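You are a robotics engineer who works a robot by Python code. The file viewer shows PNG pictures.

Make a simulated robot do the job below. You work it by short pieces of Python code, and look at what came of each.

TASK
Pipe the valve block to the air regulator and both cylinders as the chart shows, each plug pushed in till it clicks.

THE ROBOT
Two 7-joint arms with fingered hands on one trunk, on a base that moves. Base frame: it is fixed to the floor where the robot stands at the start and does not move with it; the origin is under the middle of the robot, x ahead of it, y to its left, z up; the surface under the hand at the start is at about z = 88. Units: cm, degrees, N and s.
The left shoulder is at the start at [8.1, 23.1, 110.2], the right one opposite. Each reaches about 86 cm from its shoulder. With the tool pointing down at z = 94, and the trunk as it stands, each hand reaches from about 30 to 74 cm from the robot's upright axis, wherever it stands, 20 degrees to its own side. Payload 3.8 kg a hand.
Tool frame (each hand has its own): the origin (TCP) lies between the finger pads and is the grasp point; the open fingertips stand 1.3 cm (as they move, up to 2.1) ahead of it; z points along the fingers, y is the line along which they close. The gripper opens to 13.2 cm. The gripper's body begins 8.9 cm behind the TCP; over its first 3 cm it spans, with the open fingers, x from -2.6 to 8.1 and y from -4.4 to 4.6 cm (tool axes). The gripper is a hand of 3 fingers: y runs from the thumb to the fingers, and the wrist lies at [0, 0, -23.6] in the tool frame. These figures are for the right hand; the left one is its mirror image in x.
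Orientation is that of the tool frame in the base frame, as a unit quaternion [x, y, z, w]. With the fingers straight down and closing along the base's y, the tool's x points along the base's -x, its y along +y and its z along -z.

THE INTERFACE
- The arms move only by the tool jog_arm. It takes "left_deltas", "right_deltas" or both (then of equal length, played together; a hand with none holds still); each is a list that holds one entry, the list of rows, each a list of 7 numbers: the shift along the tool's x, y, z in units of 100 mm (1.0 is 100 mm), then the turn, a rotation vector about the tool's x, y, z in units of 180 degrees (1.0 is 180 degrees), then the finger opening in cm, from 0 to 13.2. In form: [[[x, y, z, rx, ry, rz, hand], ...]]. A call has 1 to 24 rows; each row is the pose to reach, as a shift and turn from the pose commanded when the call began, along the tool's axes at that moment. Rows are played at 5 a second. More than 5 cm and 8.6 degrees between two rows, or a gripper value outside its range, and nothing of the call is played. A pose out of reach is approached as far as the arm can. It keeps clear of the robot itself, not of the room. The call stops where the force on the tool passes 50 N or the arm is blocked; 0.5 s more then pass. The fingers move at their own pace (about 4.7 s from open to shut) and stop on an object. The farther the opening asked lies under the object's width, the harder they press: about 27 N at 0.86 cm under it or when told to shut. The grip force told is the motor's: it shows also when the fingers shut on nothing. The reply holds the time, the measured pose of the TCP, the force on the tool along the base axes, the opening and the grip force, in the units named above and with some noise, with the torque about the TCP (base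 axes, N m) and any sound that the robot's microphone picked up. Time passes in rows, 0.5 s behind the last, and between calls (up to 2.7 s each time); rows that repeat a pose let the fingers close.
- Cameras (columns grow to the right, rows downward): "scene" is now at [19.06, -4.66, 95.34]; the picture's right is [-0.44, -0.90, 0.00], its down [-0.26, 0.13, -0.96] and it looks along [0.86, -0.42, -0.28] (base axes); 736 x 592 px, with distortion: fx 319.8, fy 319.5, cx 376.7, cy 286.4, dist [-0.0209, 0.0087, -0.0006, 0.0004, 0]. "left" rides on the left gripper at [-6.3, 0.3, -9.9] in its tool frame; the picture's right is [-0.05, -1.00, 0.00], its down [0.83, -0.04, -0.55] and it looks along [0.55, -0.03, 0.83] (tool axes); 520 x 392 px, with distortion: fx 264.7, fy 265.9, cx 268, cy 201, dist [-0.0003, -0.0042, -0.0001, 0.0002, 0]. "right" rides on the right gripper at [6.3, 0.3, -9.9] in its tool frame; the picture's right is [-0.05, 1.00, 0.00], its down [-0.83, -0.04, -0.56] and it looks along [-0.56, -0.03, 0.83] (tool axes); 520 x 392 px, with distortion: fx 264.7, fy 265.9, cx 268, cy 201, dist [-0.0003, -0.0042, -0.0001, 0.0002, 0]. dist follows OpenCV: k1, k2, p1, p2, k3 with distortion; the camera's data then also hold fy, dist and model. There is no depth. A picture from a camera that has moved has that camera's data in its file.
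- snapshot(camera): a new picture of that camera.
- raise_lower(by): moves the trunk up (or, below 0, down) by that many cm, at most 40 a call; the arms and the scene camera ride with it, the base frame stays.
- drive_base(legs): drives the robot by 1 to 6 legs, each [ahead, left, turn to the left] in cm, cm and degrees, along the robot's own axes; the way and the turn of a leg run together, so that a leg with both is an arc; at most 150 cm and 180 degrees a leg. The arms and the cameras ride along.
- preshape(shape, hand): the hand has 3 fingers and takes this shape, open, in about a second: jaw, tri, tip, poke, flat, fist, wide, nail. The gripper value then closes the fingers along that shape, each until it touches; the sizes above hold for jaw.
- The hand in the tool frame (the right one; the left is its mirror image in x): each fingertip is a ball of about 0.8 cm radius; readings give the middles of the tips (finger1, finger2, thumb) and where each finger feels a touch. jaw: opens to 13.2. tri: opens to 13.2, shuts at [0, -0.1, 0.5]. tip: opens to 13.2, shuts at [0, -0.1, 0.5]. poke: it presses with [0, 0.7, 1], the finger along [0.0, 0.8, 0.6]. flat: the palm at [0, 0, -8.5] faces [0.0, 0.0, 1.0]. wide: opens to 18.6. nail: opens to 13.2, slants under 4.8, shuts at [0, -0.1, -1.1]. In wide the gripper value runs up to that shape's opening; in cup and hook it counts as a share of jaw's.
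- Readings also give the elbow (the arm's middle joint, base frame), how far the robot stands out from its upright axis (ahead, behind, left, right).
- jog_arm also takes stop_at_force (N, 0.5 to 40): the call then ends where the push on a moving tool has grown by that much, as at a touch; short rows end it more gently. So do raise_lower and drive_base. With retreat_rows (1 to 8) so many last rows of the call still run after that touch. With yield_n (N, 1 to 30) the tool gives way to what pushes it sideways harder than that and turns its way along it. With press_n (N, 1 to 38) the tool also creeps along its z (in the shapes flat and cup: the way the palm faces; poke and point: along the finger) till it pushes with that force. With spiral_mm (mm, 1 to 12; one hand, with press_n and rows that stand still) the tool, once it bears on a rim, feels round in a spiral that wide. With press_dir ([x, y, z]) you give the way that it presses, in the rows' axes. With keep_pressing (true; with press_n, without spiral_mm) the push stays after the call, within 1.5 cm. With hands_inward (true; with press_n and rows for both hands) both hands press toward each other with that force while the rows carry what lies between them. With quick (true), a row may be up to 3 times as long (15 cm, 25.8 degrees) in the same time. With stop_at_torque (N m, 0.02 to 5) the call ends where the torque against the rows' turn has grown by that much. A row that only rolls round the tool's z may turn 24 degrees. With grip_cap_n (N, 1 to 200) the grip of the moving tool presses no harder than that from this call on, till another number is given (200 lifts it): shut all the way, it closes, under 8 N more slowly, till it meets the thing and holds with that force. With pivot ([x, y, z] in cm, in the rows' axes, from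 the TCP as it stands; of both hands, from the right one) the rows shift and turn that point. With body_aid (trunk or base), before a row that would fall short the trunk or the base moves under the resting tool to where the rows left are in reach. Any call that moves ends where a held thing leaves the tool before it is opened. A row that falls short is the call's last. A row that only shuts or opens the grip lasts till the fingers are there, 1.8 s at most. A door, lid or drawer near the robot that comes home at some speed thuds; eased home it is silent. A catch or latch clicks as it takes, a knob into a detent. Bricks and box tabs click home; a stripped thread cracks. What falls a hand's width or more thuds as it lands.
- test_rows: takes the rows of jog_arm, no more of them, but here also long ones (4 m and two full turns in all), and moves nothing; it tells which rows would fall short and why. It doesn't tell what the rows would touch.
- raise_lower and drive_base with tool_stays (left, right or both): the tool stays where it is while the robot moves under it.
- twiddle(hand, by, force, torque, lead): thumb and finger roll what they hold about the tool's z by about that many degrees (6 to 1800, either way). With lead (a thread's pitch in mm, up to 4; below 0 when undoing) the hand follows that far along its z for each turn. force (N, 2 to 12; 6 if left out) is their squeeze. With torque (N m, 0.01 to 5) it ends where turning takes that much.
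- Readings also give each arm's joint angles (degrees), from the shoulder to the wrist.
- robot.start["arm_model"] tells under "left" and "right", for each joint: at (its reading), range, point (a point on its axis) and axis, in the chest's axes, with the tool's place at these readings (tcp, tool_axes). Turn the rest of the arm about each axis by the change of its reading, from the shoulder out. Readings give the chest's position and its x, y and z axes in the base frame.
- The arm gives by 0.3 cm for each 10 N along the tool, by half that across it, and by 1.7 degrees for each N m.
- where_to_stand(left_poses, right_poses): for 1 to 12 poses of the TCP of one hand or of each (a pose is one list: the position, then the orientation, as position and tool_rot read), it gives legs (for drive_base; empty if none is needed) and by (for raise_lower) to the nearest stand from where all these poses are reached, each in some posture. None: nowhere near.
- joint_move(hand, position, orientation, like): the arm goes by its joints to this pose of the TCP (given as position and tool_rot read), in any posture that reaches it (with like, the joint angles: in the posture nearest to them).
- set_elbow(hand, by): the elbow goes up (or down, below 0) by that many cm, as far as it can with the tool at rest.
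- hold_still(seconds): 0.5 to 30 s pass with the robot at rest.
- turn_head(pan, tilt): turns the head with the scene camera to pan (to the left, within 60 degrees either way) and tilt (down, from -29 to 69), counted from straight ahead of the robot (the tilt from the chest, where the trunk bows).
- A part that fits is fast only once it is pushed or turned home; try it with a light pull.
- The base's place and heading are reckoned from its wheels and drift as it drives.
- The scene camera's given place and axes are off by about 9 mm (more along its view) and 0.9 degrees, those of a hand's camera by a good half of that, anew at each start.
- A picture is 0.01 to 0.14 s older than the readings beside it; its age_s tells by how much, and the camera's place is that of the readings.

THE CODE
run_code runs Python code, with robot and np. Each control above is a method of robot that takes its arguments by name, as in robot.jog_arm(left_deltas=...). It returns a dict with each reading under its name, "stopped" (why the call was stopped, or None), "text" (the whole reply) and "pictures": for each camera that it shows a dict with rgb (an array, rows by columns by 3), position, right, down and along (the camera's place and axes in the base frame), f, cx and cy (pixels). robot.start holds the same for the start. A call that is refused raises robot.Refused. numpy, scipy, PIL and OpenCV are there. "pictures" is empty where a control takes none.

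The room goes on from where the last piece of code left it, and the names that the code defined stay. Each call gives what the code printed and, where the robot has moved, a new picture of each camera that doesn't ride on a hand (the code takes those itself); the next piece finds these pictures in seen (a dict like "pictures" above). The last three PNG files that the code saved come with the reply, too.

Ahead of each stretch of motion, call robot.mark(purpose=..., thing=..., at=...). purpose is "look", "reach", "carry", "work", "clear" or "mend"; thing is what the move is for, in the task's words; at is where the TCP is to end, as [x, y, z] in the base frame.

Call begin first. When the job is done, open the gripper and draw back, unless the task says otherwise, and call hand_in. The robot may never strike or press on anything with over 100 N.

Request:
begin()

```text
The code runs in /workdir/runs/start0.
time: 0.0
left_position: [37.23, 0.13, 122.93]
left_tool_rot: [-0.001, 1.0, -0.001, 0.0]
left_wrist_force: [-0.5, 0.4, 0.3]
left_moment: [0.02, 0.0, -0.01]
left_finger_gap: 13.17
left_grasp_force: 0.1
left_shape: jaw
left_fingertips: [[-1.24, 7.41, 0.46], [1.22, 7.36, 0.48], [0.0, -7.55, 0.39]]
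left_joint angles: [155.7, 42.7, -68.5, 77.8, -50.2, 115.2, -7.1]
left_elbow: [31.66, 25.57, 132.11]
right_position: [40.84, -40.49, 114.68]
right_tool_rot: [0.001, 1.0, 0.0, 0.001]
right_wrist_force: [0.5, 0.3, -0.4]
right_moment: [0.03, 0.03, 0.01]
right_finger_gap: 13.19
right_grasp_force: 0.1
right_shape: jaw
right_fingertips: [[1.2, 7.36, 0.54], [-1.17, 7.41, 0.45], [0.06, -7.5, 0.45]]
right_joint angles: [20.7, 130.4, 26.8, 86.3, -50.8, 107.1, 110.1]
right_elbow: [13.82, -47.63, 127.64]
trunk travel left (down, up): [-38.2, 10.0]
robot x, y, heading: [-0.06, -0.16, -0.1]
stands out: [45.9, 28.0, 32.8, 55.5]
chest position: [4.01, -0.02, 108.13]
chest axes: [[0.8983, 0.0, -0.4394], [0.0, 1.0, 0.0], [0.4394, 0.0, 0.8983]]
head pan, tilt: [-26.2, 16.5]
at 0 s; pictures: scene
```

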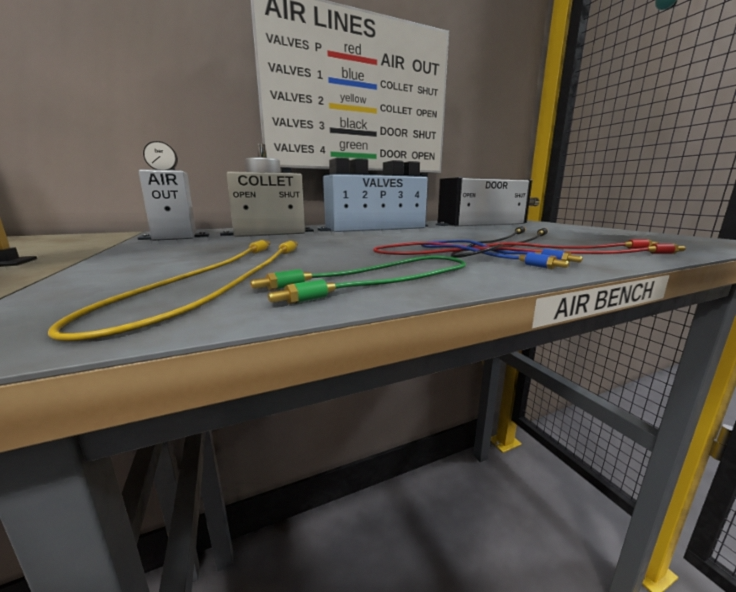

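```python
from PIL import Image
import cv2, json
s=robot.start
for k,v in s.items():
    if k not in('pictures','text'): print(k,v)
print({k:(v if k!='rgb' else v.shape) for k,v in s['pictures']['scene'].items()})
P={}
def snap(c,name=None,sc=2):
    r=robot.snapshot(camera=c)
    p=r['pictures'][c]
    if name:
        P[name]=p
        im=Image.fromarray(p['rgb']); im.resize((im.width*sc,im.height*sc),Image.LANCZOS).save(name+'.png')
    return p
for c in('scene','left','right'):
    p=snap(c,c+'0')
    print({k:(v if k!='rgb' else v.shape) for k,v in p.items()})
```

```text
stopped None
time 0.0
left_position [37.23, 0.13, 122.93]
left_tool_rot [-0.001, 1.0, -0.001, 0.0]
left_wrist_force [-0.5, 0.4, 0.3]
left_moment [0.02, 0.0, -0.01]
left_finger_gap 13.17
left_grasp_force 0.1
left_shape jaw
left_fingertips [[-1.24, 7.41, 0.46], [1.22, 7.36, 0.48], [0.0, -7.55, 0.39]]
left_joint angles [155.7, 42.7, -68.5, 77.8, -50.2, 115.2, -7.1]
left_elbow [31.66, 25.57, 132.11]
right_position [40.84, -40.49, 114.68]
right_tool_rot [0.001, 1.0, 0.0, 0.001]
right_wrist_force [0.5, 0.3, -0.4]
right_moment [0.03, 0.03, 0.01]
right_finger_gap 13.19
right_grasp_force 0.1
right_shape jaw
right_fingertips [[1.2, 7.36, 0.54], [-1.17, 7.41, 0.45], [0.06, -7.5, 0.45]]
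right_joint angles [20.7, 130.4, 26.8, 86.3, -50.8, 107.1, 110.1]
right_elbow [13.82, -47.63, 127.64]
trunk travel left (down, up) [-38.2, 10.0]
robot x, y, heading [-0.06, -0.16, -0.1]
stands out [45.9, 28.0, 32.8, 55.5]
chest position [4.01, -0.02, 108.13]
chest axes [[0.8983, 0.0, -0.4394], [0.0, 1.0, 0.0], [0.4394, 0.0, 0.8983]]
head pan, tilt [-26.2, 16.5]
arm_model {'left': {'at': [155.66, 42.68, -68.5, 77.75, -50.18, 115.16, -7.08], 'range': [[-66.0, 170.0], [-23.0, 147.0], [-147.0, 147.0], [2.0, 144.0], [-164.0, 164.0], [-115.0, 115.0], [-172.0, 172.0]], 'point': [[2.0, 17.39, 0.0], [2.84, 23.14, 3.72], [6.44, 24.76, 12.55], [14.33, 25.73, 33.88], [14.69, 18.27, 40.49], [12.95, 0.11, 49.24], [15.37, 0.1, 44.3]], 'axis': [[0.0, -0.9553, -0.2955], [-0.9111, -0.1218, 0.3937], [-0.372, -0.168, -0.9129], [0.9127, -0.2452, -0.3268], [0.0862, 0.8974, -0.4327], [0.8912, 0.1247, 0.4361], [-0.4397, 0.0015, 0.8982]], 'slides': [False, False, False, False, False, False, False], 'tcp': [23.34, 0.07, 28.02], 'tool_axes': [[-0.8982, -0.0015, -0.4397], [-0.0007, 1.0, -0.002], [0.4397, -0.0015, -0.8982]]}, 'right': {'at': [20.74, 130.44, 26.81, 86.27, -50.78, 107.06, 110.1], 'range': [[-66.0, 170.0], [-23.0, 147.0], [-147.0, 147.0], [2.0, 144.0], [-164.0, 164.0], [-115.0, 115.0], [-172.0, 172.0]], 'point': [[2.0, -17.39, 0.0], [2.72, -24.25, 0.13], [1.37, -31.69, 6.16], [0.25, -47.92, 22.08], [6.16, -47.14, 30.08], [19.87, -40.52, 43.41], [22.29, -40.52, 38.47]], 'axis': [[0.0, -0.9553, 0.2955], [-0.9352, -0.1047, -0.3383], [-0.1398, -0.7687, 0.6242], [-0.7122, 0.516, 0.476], [0.6774, 0.3272, 0.6588], [-0.3075, 0.9396, -0.1504], [0.4401, 0.0003, -0.8979]], 'slides': [False, False, False, False, False, False, False], 'tcp': [30.27, -40.51, 22.19], 'tool_axes': [[-0.8979, 0.0014, -0.4401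], [0.0011, 1.0, 0.0009], [0.4401, 0.0003, -0.8979]]}}
{'position': array([19.06, -4.66, 95.34]), 'right': array([-0.4412, -0.8974,  0.    ]), 'down': array([-0.2554,  0.1255, -0.9586]), 'along': array([ 0.8603, -0.4229, -0.2846]), 'f': 319.8, 'cx': 376.7, 'cy': 286.4, 'fy': 319.5, 'dist': array([-0.0209,  0.0087, -0.0006,  0.0004,  0.    ]), 'model': 'radial', 'age_s': 0.031, 'rgb': (592, 736, 3)}
{'position': array([19.06, -4.66, 95.34]), 'right': array([-0.4412, -0.8974,  0.    ]), 'down': array([-0.2554,  0.1255, -0.9586]), 'along': array([ 0.8603, -0.4229, -0.2846]), 'f': 319.8, 'cx': 376.7, 'cy': 286.4, 'fy': 319.5, 'dist': array([-0.0209,  0.0087, -0.0006,  0.0004,  0.    ]), 'model': 'radial', 'age_s': 0.031, 'rgb': (592, 736, 3)}
{'position': array([ 43.43,   0.38, 132.86]), 'right': array([ 0.0532, -0.9986,  0.001 ]), 'down': array([-0.8318, -0.0437,  0.5533]), 'along': array([-0.5524, -0.0303, -0.833 ]), 'f': 264.7, 'cx': 268.0, 'cy': 201.0, 'fy': 265.9, 'dist': array([-0.0003, -0.0042, -0.0001,  0.0002,  0.    ]), 'model': 'radial', 'age_s': 0.048, 'rgb': (392, 520, 3)}
{'position': array([ 34.61, -40.31, 124.72]), 'right': array([ 5.350e-02,  9.986e-01, -2.000e-04]), 'down': array([ 0.8311, -0.0444,  0.5543]), 'along': array([ 0.5536, -0.03  , -0.8323]), 'f': 264.7, 'cx': 268.0, 'cy': 201.0, 'fy': 265.9, 'dist': array([-0.0003, -0.0042, -0.0001,  0.0002,  0.    ]), 'model': 'radial', 'age_s': 0.033, 'rgb': (392, 520, 3)}
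at 0 s; pictures: scene0.png, left0.png, right0.png
```

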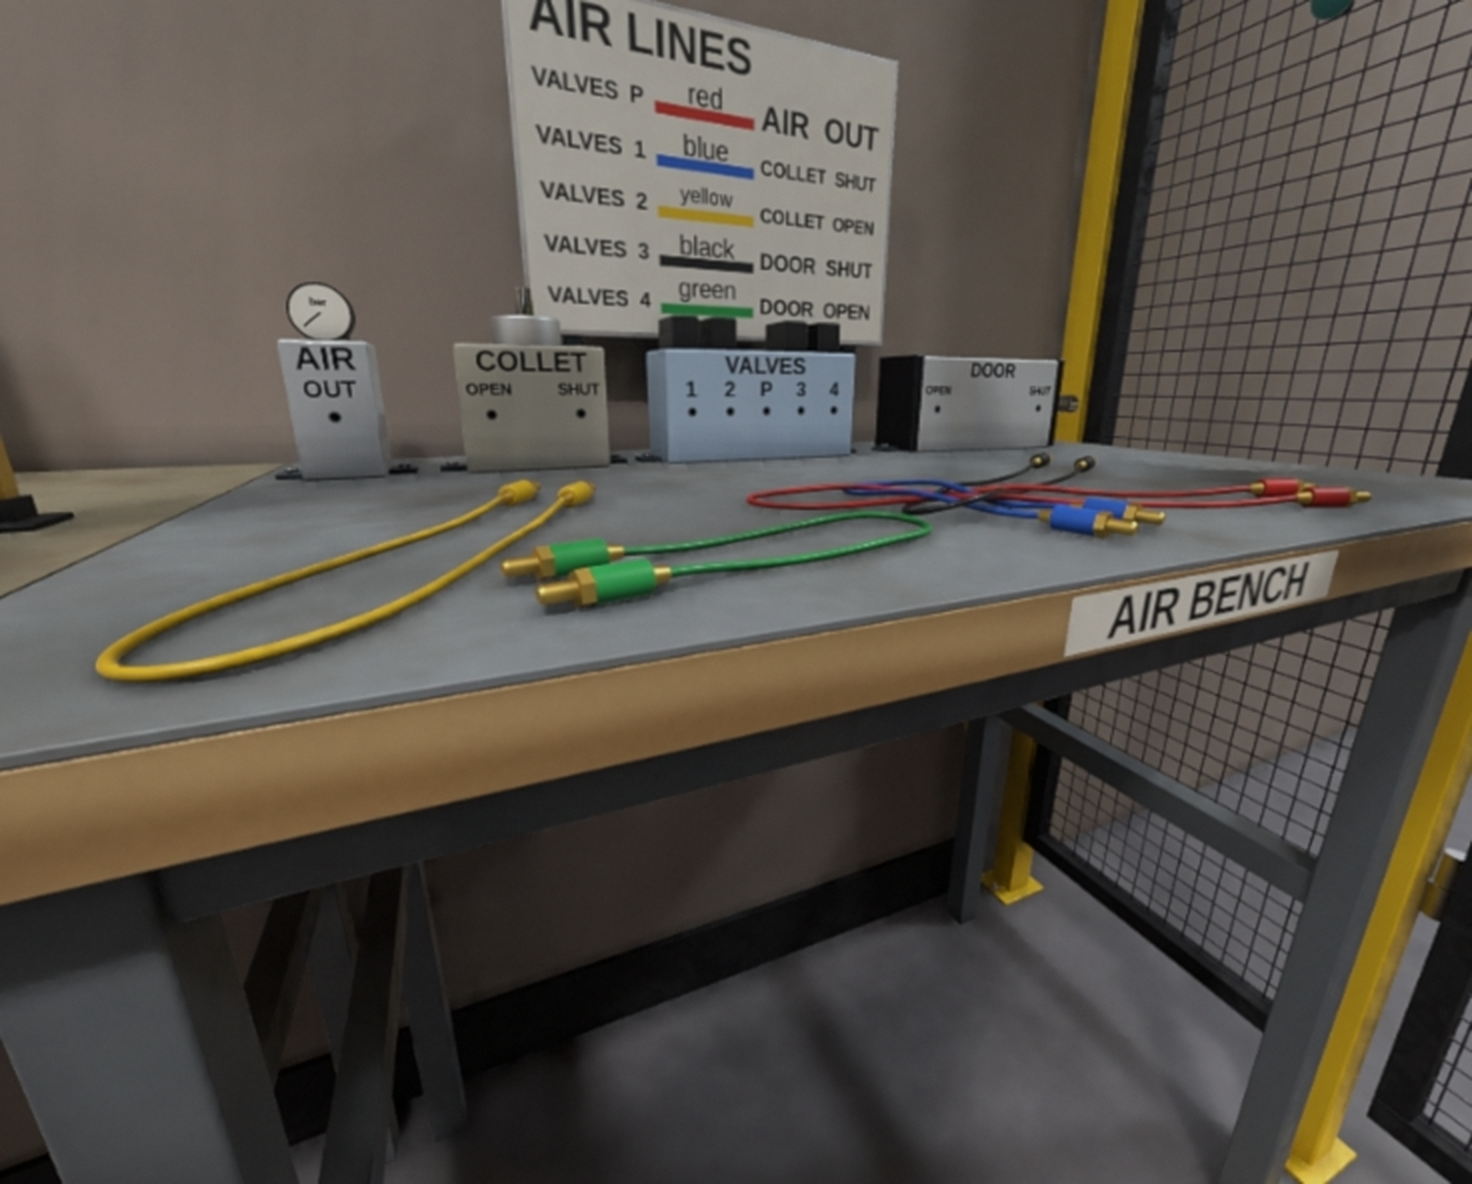

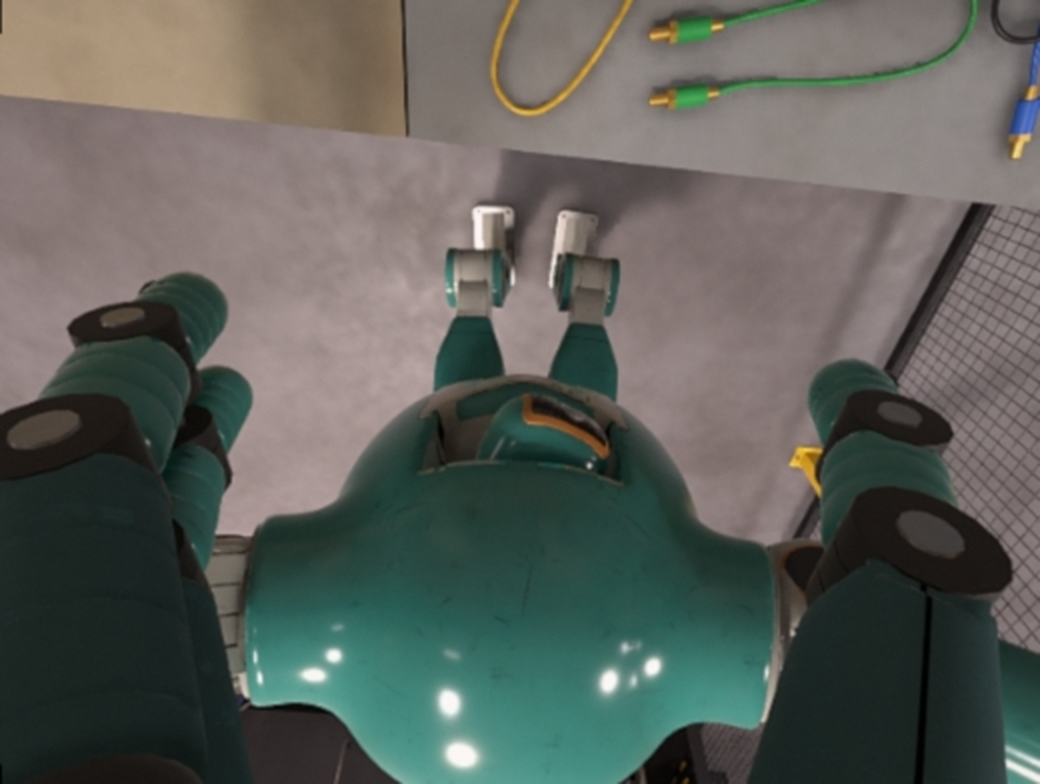

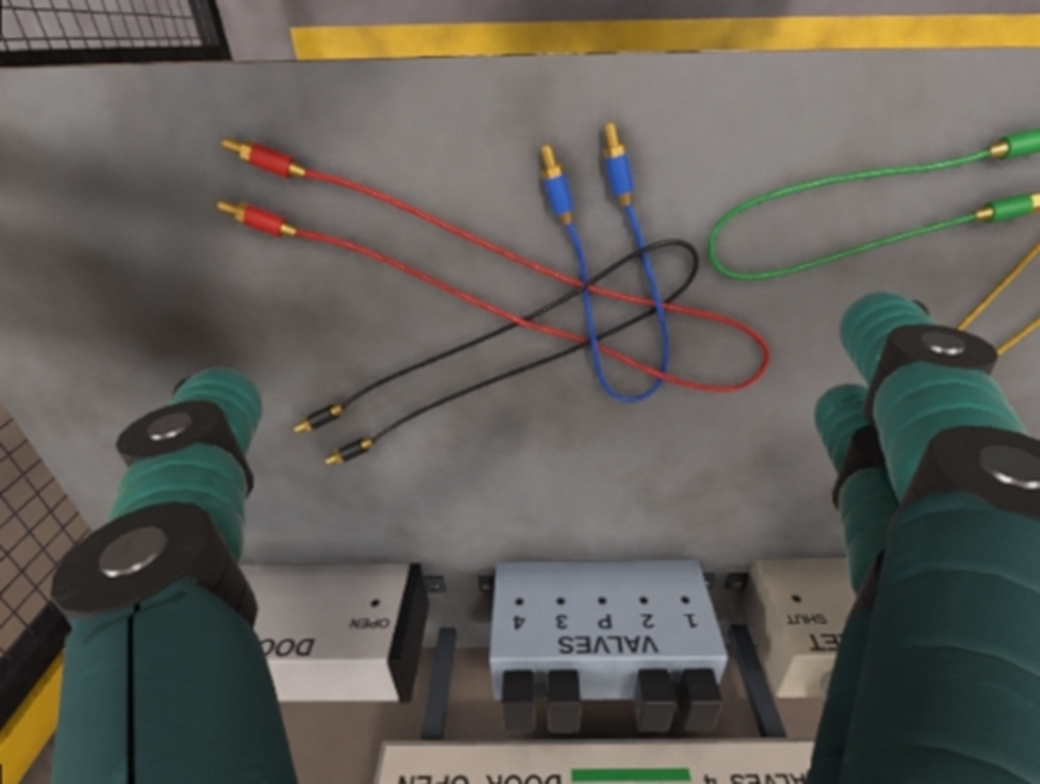

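```python
from scipy.spatial.transform import Rotation as Rot
from scipy.optimize import least_squares
np.set_printoptions(precision=2,suppress=True,linewidth=150)
def Kof(p): return np.array([[p['f'],0,p['cx']],[0,p.get('fy',p['f']),p['cy']],[0,0,1.]])
def Rof(p): return np.array([p['right'],p['down'],p['along']],float).T
def ray(p,u,v):
    x=cv2.undistortPoints(np.array([[[u,v]]],float),Kof(p),np.array(p['dist'],float))[0,0]
    d=Rof(p)@np.array([x[0],x[1],1.]); return np.array(p['position'],float),d/np.linalg.norm(d)
def onz(p,u,v,z):
    o,d=ray(p,u,v); return o+d*(z-o[2])/d[2]
def onx(p,u,v,x):
    o,d=ray(p,u,v); return o+d*(x-o[0])/d[0]
def proj(p,X):
    X=np.atleast_2d(np.array(X,float)); c=(X-p['position'])@Rof(p)
    return cv2.projectPoints(c,np.zeros(3),np.zeros(3),Kof(p),np.array(p['dist'],float))[0][:,0].squeeze()
def tri(obs):
    A=np.zeros((3,3));b=np.zeros(3);rs=[ray(*o) for o in obs]
    for o,d in rs:
        M=np.eye(3)-np.outer(d,d);A+=M;b+=M@o
    X=np.linalg.solve(A,b)
    return X,[round(float(np.linalg.norm(np.cross(X-o,d))),2) for o,d in rs]
from PIL import ImageDraw
def crop(p,box,sc,name,grid=10,marks=()):
    im=Image.fromarray(p['rgb']).crop(box); im=im.resize((im.width*sc,im.height*sc),Image.BICUBIC)
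    d=ImageDraw.Draw(im)
    if grid:
        for u in range((box[0]//grid+1)*grid,box[2],grid):
            x=(u-box[0]+.5)*sc; d.line([x,0,x,6],fill='white'); d.text((x-8,8),str(u),fill='white')
        for v in range((box[1]//grid+1)*grid,box[3],grid):
            y=(v-box[1]+.5)*sc; d.line([0,y,6,y],fill='white'); d.text((8,y-5),str(v),fill='white')
    for m in marks:
        x=(m[0]-box[0]+.5)*sc;y=(m[1]-box[1]+.5)*sc
        d.line([x-6,y,x+6,y],fill='magenta');d.line([x,y-6,x,y+6],fill='magenta')
    im.save(name+'.png')
crop(P['scene0'],(130,160,330,260),7,'a')
crop(P['scene0'],(320,160,560,260),6,'b')
crop(P['right0'],(160,260,420,360),6,'c')
```

```text
at 0 s; pictures: a.png, b.png, c.png
```

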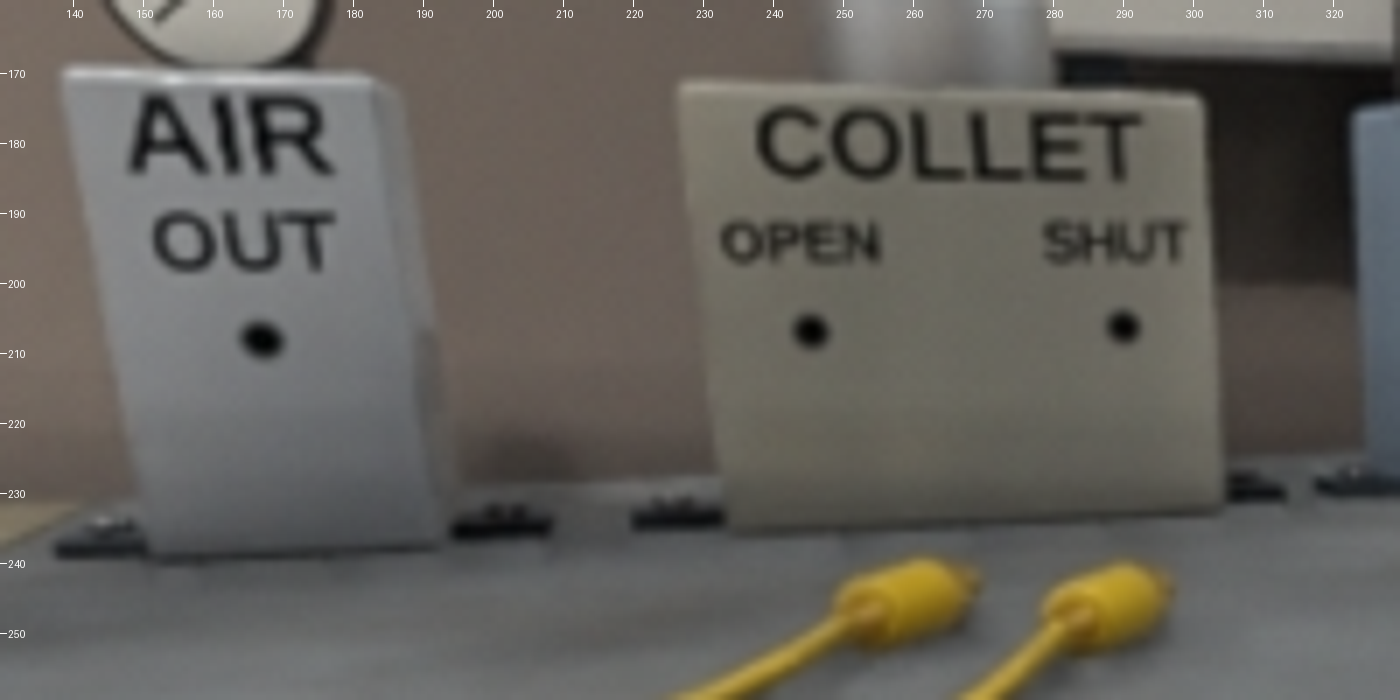

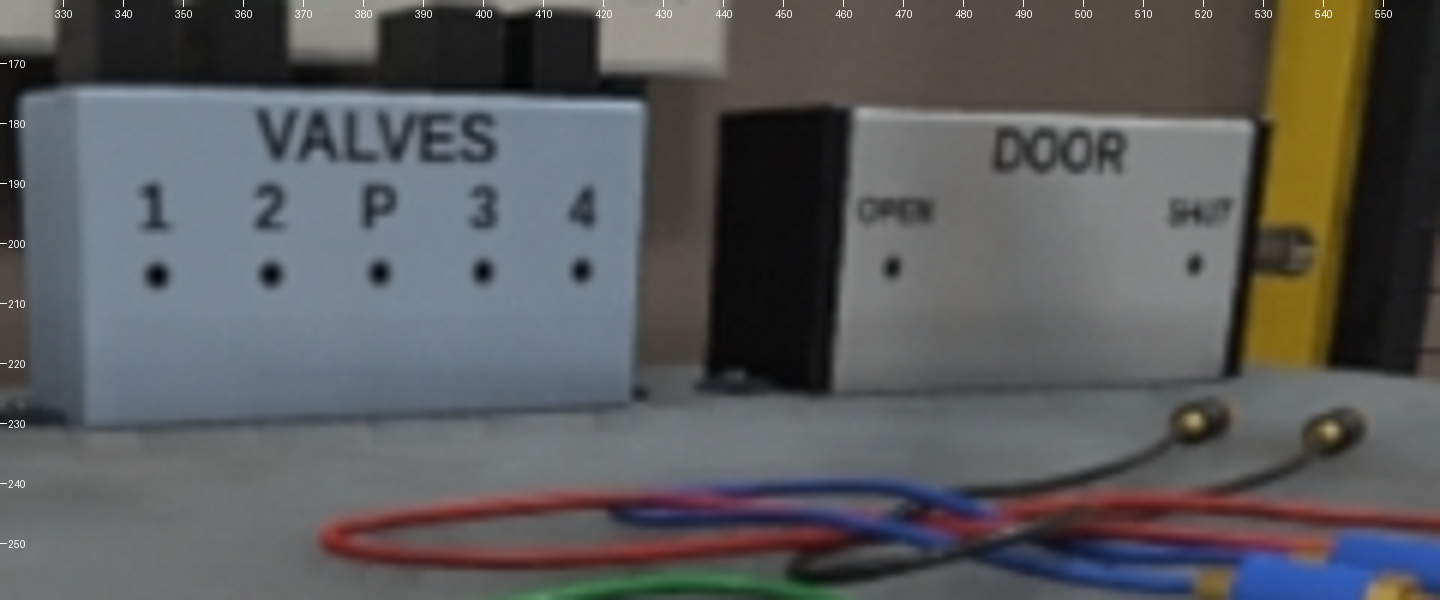

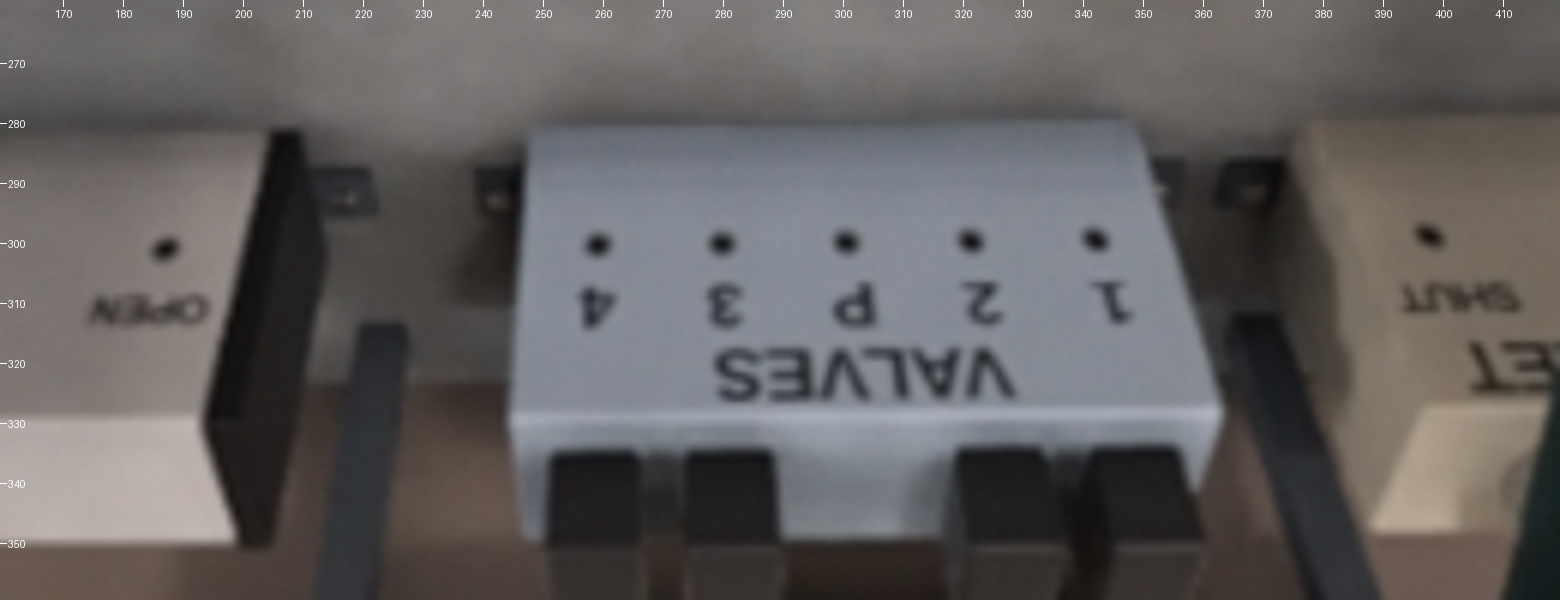

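```python
def blob(p,u,v,r=5):
    g=p['rgb'].astype(float).mean(2)
    for _ in range(3):
        u0,v0=int(round(u)),int(round(v))
        w=g[v0-r:v0+r+1,u0-r:u0+r+1]
        yy,xx=np.mgrid[-r:r+1,-r:r+1]
        rr=np.hypot(xx,yy)
        bg=np.median(w[(rr>r-1.5)&(rr<=r+.5)])
        a=np.clip(bg-w-0.2*(bg-w.min()),0,None)*(rr<=r)
        u=u0+(a*xx).sum()/a.sum();v=v0+(a*yy).sum()/a.sum()
    return np.array([u,v])
S0,R0,L0=P['scene0'],P['right0'],P['left0']
sp=dict(AIR=(167,208),CO=(245,207),CS=(290,206),V1=(346,205),V2=(365,205),VP=(383,205),V3=(400,205),V4=(416,204),DO=(468,204),DS=(518,203))
rp=dict(CS=(398,299),V1=(342,299),V2=(321,300),VP=(300,300),V3=(280,300),V4=(259,300),DO=(187,301))
sp={k:blob(S0,*v,4) for k,v in sp.items()}; rp={k:blob(R0,*v,4) for k,v in rp.items()}
for k in rp: print(k,tri([(S0,*sp[k]),(R0,*rp[k])]))
for n,a,b in [('valve bottom L',(333,230),(348,279.5)),('valve bottom R',(425,226.5),(248,280.5)),('valve top L',(332,174),(363,328)),('valve top R',(427,176.5),(244.5,329))]:
    print(n,tri([(S0,*a),(R0,*b)]))
crop(R0,(100,50,340,250),6,'a')
crop(R0,(330,40,520,200),6,'b')
crop(L0,(230,0,520,110),5,'c')
```

```text
CS (array([ 80.33, -17.24,  92.56]), [0.31, 0.31])
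V1 (array([ 80.01, -28.05,  92.52]), [0.3, 0.3])
V2 (array([ 79.88, -32.09,  92.5 ]), [0.29, 0.29])
VP (array([ 79.74, -36.15,  92.48]), [0.29, 0.29])
V3 (array([ 79.61, -40.21,  92.48]), [0.29, 0.29])
V4 (array([ 79.47, -44.25,  92.47]), [0.29, 0.29])
DO (array([ 79.03, -58.45,  92.41]), [0.28, 0.28])
valve bottom L (array([ 80.31, -25.5 ,  87.69]), [0.5, 0.5])
valve bottom R (array([ 79.38, -46.73,  87.64]), [0.33, 0.33])
valve top L (array([ 80.3 , -25.6 ,  98.31]), [0.38, 0.38])
valve top R (array([ 79.39, -46.69,  98.31]), [0.31, 0.31])
at 0 s; pictures: a.png, b.png, c.png
```

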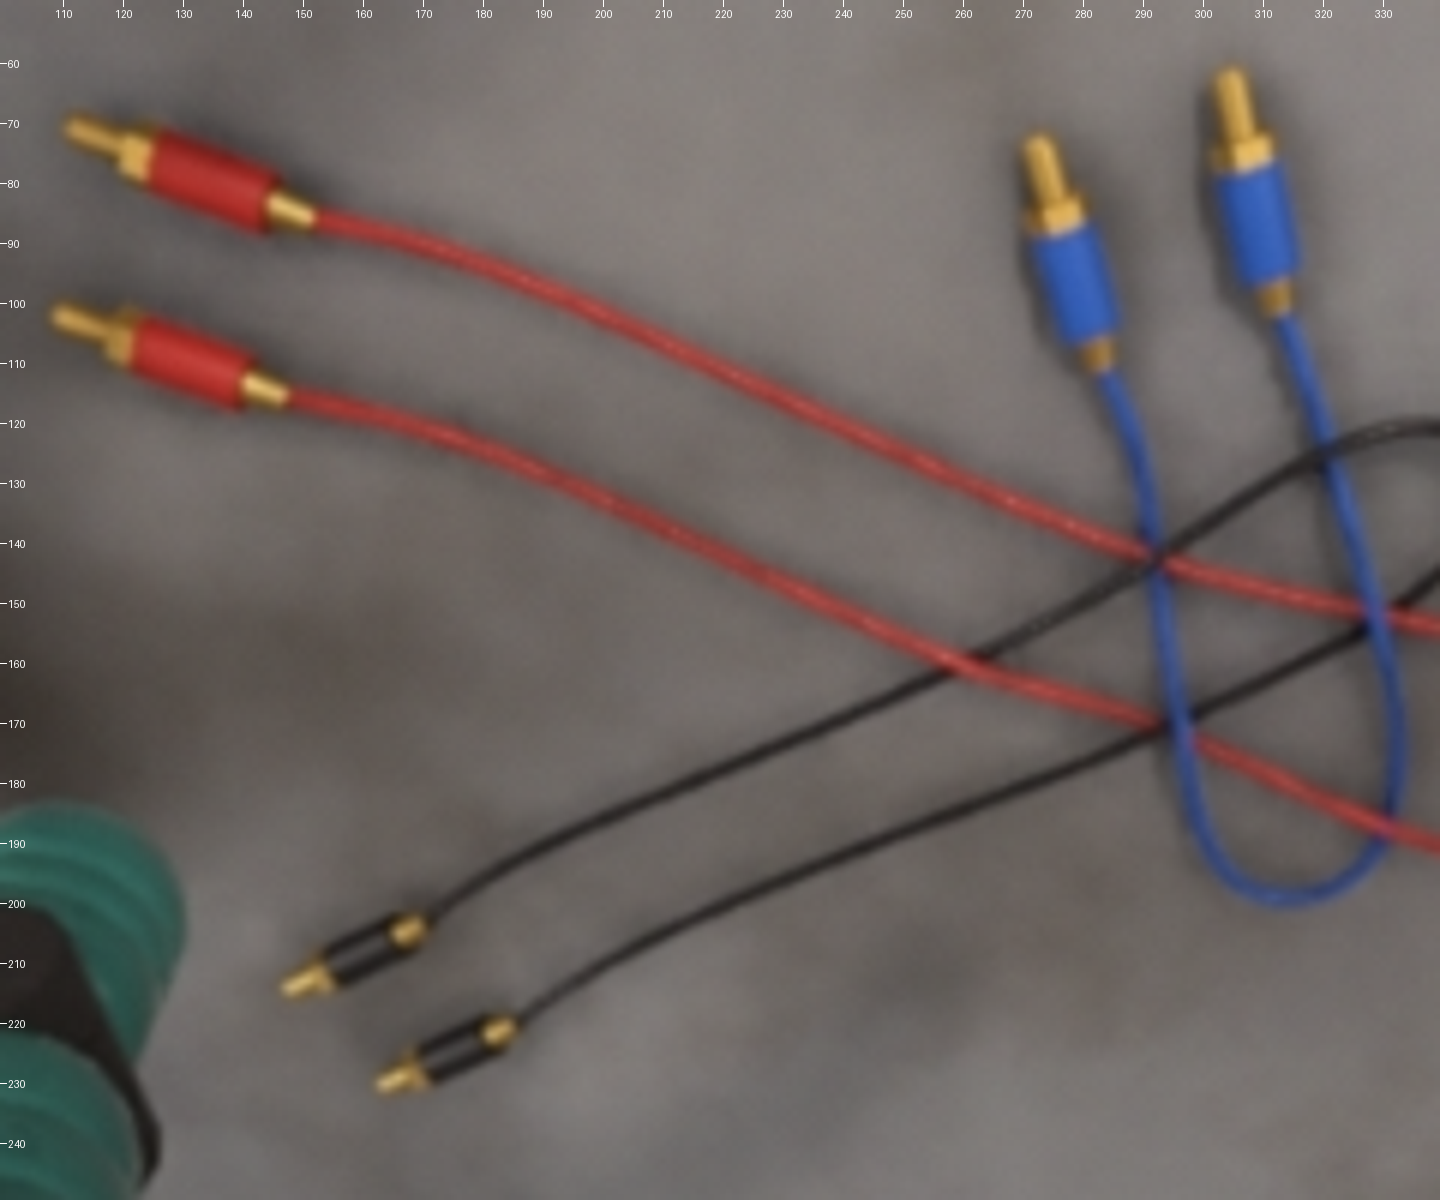

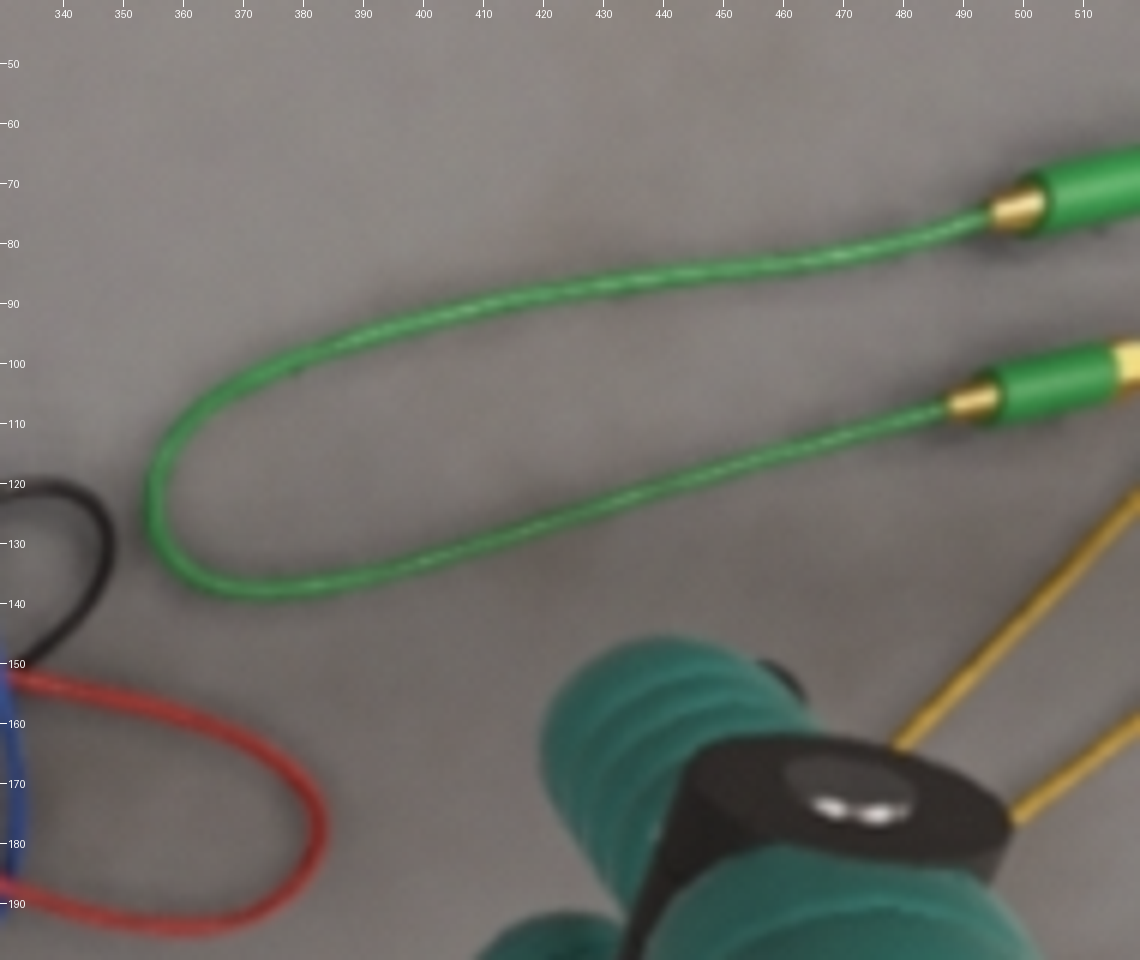

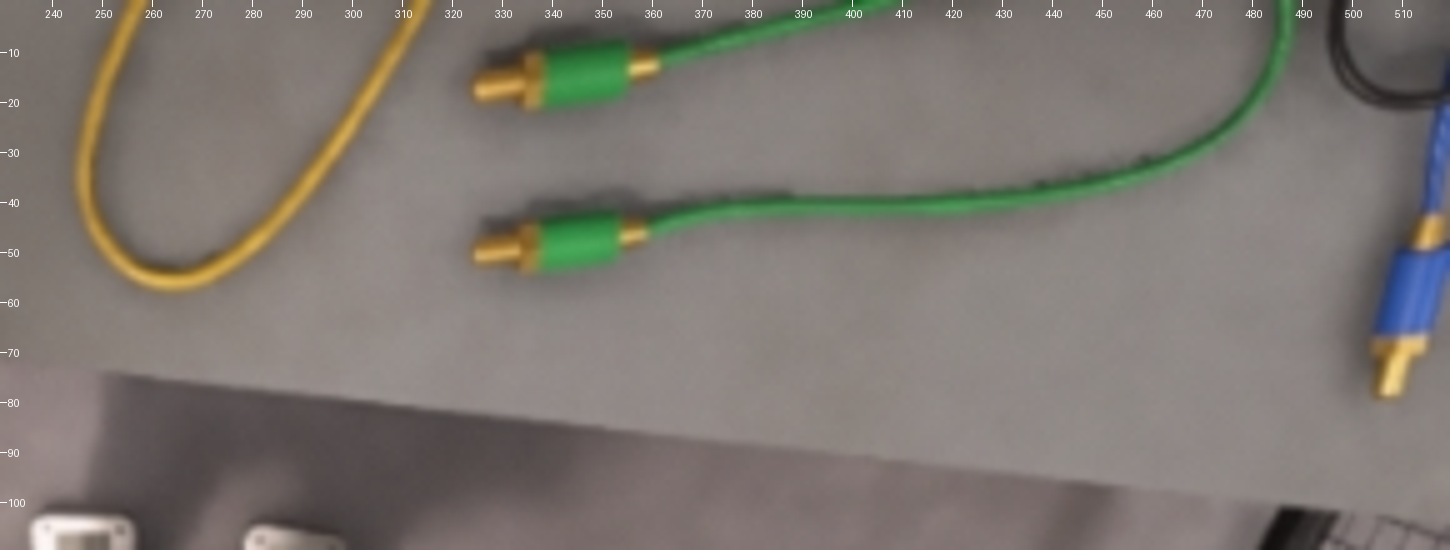

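```python
zb=88.6
pl=dict(red1=((110.5,70),(152,86)),red2=((108.5,101.5),(147.5,115.5)),blue1=((272,72),(283.5,111)),blue2=((304.5,61),(313,102)),blk1=((146.5,214.5),(171,203)),blk2=((162,230.5),(186,219.5)))
for k,(a,b) in pl.items():
    A=onz(R0,*a,zb);B=onz(R0,*b,zb);d=A-B;print(k,'tip',A,'tail',B,round(np.linalg.norm(d),2),round(np.degrees(np.arctan2(d[1],d[0])),1))
for k,(a,b) in dict(g1=((324,50),(359,45.5)),g2=((324,17.5),(361.5,12)),blue2=((506.5,78.5),(516,42.5))).items():
    A=onz(L0,*a,zb);B=onz(L0,*b,zb);d=A-B;print(k,'tip',A,'tail',B,round(np.linalg.norm(d),2),round(np.degrees(np.arctan2(d[1],d[0])),1))
print('g1 tail',onz(R0,494.5,75,zb),tri([(R0,494.5,75),(L0,359,45.5)]),tri([(R0,494.5,75),(S0,335,286)]))
print('g2 tail',onz(R0,487.5,107.5,zb),tri([(R0,487.5,107.5),(L0,361.5,12)]))
print('blue tip',tri([(R0,304.5,61),(L0,506.5,78.5)]),tri([(R0,304.5,61),(S0,568,263)]))
for k,a in dict(y1tail=(251,248),y1tip=(268,242),y2tail=(281,249),y2tip=(296,243),yloop=(55,335)).items(): print(k,onz(S0,*a,88.2),onz(S0,*a,88.6),onz(S0,*a,89))
print('yloop',onz(L0,264,56,88.1),onz(L0,257,0,88.1),onz(L0,314,0,88.1),onz(R0,519,122,88.1),onz(R0,479,164,88.1),onz(R0,519,159,88.1),onz(R0,498,176,88.1))
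for k in('AIR','CO','CS','DS','DO'):
    o,d=ray(S0,*sp[k]); n=np.array([1,-0.032,0]); t=(np.array([79.74,-36.15,0])-o)@n/(d@n);print(k,o+t*d)
print('edge',onz(R0,150,31,87.8),onz(R0,500,23,87.8),onz(L0,205,68,87.8),onz(L0,519,103,87.8),onz(L0,202,0,87.8))
print('right edge',onz(R0,0,205,87.8),onz(R0,45,265,87.8))
hoses=dict(red=[(152,86),(170,90),(230,116),(292,143),(330,151),(365,160),(382,175),(365,194),(330,187),(296,171),(258,160),(200,133),(170,121),(147,115)],
 blue=[(283,111),(291,130),(296,171),(300,190),(313,199),(328,192),(333,172),(328,150),(321,125),(313,102)],
 blk=[(171,203),(190,190),(258,161),(292,143),(321,125),(338,120),(347,130),(342,143),(328,153),(296,169),(210,204),(186,219.5)],
 green=[(494.5,75),(470,82),(420,88),(380,99),(360,110),(355,125),(362,136),(378,138),(410,130),(487.5,107.5)])
for k,v in hoses.items():
    X=np.array([onz(R0,*a,88.1) for a in v]);print(k,np.linalg.norm(np.diff(X,axis=0),axis=1).sum());print(X[:,:2].round(0).tolist())
crop(R0,(240,100,400,210),9,'a')
crop(S0,(360,220,600,275),6,'b')
crop(S0,(240,255,360,315),11,'c')
```

```text
red1 tip [ 38.25 -60.02  88.6 ] tail [ 40.35 -55.43  88.6 ] 5.05 -114.6
red2 tip [ 41.9  -61.71  88.6 ] tail [ 43.97 -57.13  88.6 ] 5.02 -114.3
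blue1 tip [ 39.57 -40.09  88.6 ] tail [ 44.36 -38.77  88.6 ] 4.98 -164.6
blue2 tip [ 38.57 -36.1   88.6 ] tail [ 43.42 -34.88  88.6 ] 5.0 -165.8
blk1 tip [ 60.27 -62.36  88.6 ] tail [ 58.18 -57.6   88.6 ] 5.2 -66.2
blk2 tip [ 63.87 -60.7   88.6 ] tail [ 61.68 -55.9   88.6 ] 5.28 -65.5
g1 tip [40.78 -7.98 88.6 ] tail [ 41.62 -12.95  88.6 ] 5.03 99.6
g2 tip [44.65 -7.32 88.6 ] tail [ 45.54 -12.34  88.6 ] 5.09 100.1
blue2 tip [ 38.57 -36.78  88.6 ] tail [ 43.3  -35.57  88.6 ] 4.89 -165.7
g1 tail [ 41.34 -12.34  88.6 ] (array([ 41.45, -12.76,  89.09]), [0.2, 0.2]) (array([ 41.4 , -12.14,  88.41]), [0.05, 0.05])
g2 tail [ 45.33 -11.64  88.6 ] (array([ 45.34, -12.12,  89.18]), [0.18, 0.18])
blue tip (array([ 38.57, -36.19,  89.27]), [0.08, 0.08]) (array([ 38.7 , -36.01,  88.43]), [0.13, 0.13])
y1tail [64.04 -8.21 88.2 ] [61.52 -8.01 88.6 ] [59.   -7.81 89.  ]
y1tip [ 68.5  -11.01  88.2 ] [ 65.73 -10.66  88.6 ] [ 62.96 -10.3   89.  ]
y2tail [ 61.46 -11.64  88.2 ] [ 59.08 -11.25  88.6 ] [ 56.71 -10.86  89.  ]
y2tip [ 65.66 -14.53  88.2 ] [ 63.05 -13.97  88.6 ] [ 60.44 -13.42  89.  ]
yloop [40.01  3.78 88.2 ] [38.84  3.31 88.6 ] [37.67  2.84 89.  ]
yloop [39.51  0.72 88.1 ] [46.11  1.97 88.1 ] [46.52 -5.73 88.1 ] [47.7  -6.04 88.1 ] [53.95 -9.18 88.1 ] [53.42 -3.42 88.1 ] [56.21 -5.38 88.1 ]
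AIR [80.98  2.46 92.9 ]
CO [80.6  -9.34 92.83]
CS [ 80.35 -17.02  92.78]
DS [ 78.52 -74.34  92.45]
DO [ 79.04 -58.12  92.54]
edge [ 34.53 -54.23  87.8 ] [ 35.87 -13.35  87.8 ] [37.39  9.69 87.8 ] [ 35.   -41.56  87.8 ] [45.74  9.46 87.8 ]
right edge [ 57.55 -87.25  87.8 ] [ 72.1  -87.09  87.8 ]
red 74.53579462628646
[[40.0, -56.0], [41.0, -53.0], [45.0, -46.0], [49.0, -38.0], [51.0, -32.0], [52.0, -27.0], [55.0, -24.0], [58.0, -26.0], [57.0, -32.0], [54.0, -37.0], [52.0, -43.0], [47.0, -51.0], [45.0, -54.0], [44.0, -57.0]]
blue 33.27881807246434
[[44.0, -39.0], [47.0, -38.0], [54.0, -37.0], [57.0, -36.0], [59.0, -34.0], [58.0, -32.0], [54.0, -31.0], [50.0, -32.0], [47.0, -34.0], [44.0, -35.0]]
blk 62.223240052901
[[59.0, -58.0], [56.0, -54.0], [52.0, -43.0], [49.0, -38.0], [47.0, -34.0], [46.0, -31.0], [48.0, -30.0], [49.0, -30.0], [51.0, -32.0], [53.0, -37.0], [59.0, -51.0], [62.0, -56.0]]
green 37.93605608804898
[[41.0, -12.0], [42.0, -15.0], [43.0, -21.0], [44.0, -26.0], [45.0, -28.0], [47.0, -29.0], [49.0, -28.0], [49.0, -25.0], [48.0, -21.0], [45.0, -11.0]]
at 0 s; pictures: a.png, b.png, c.png
```

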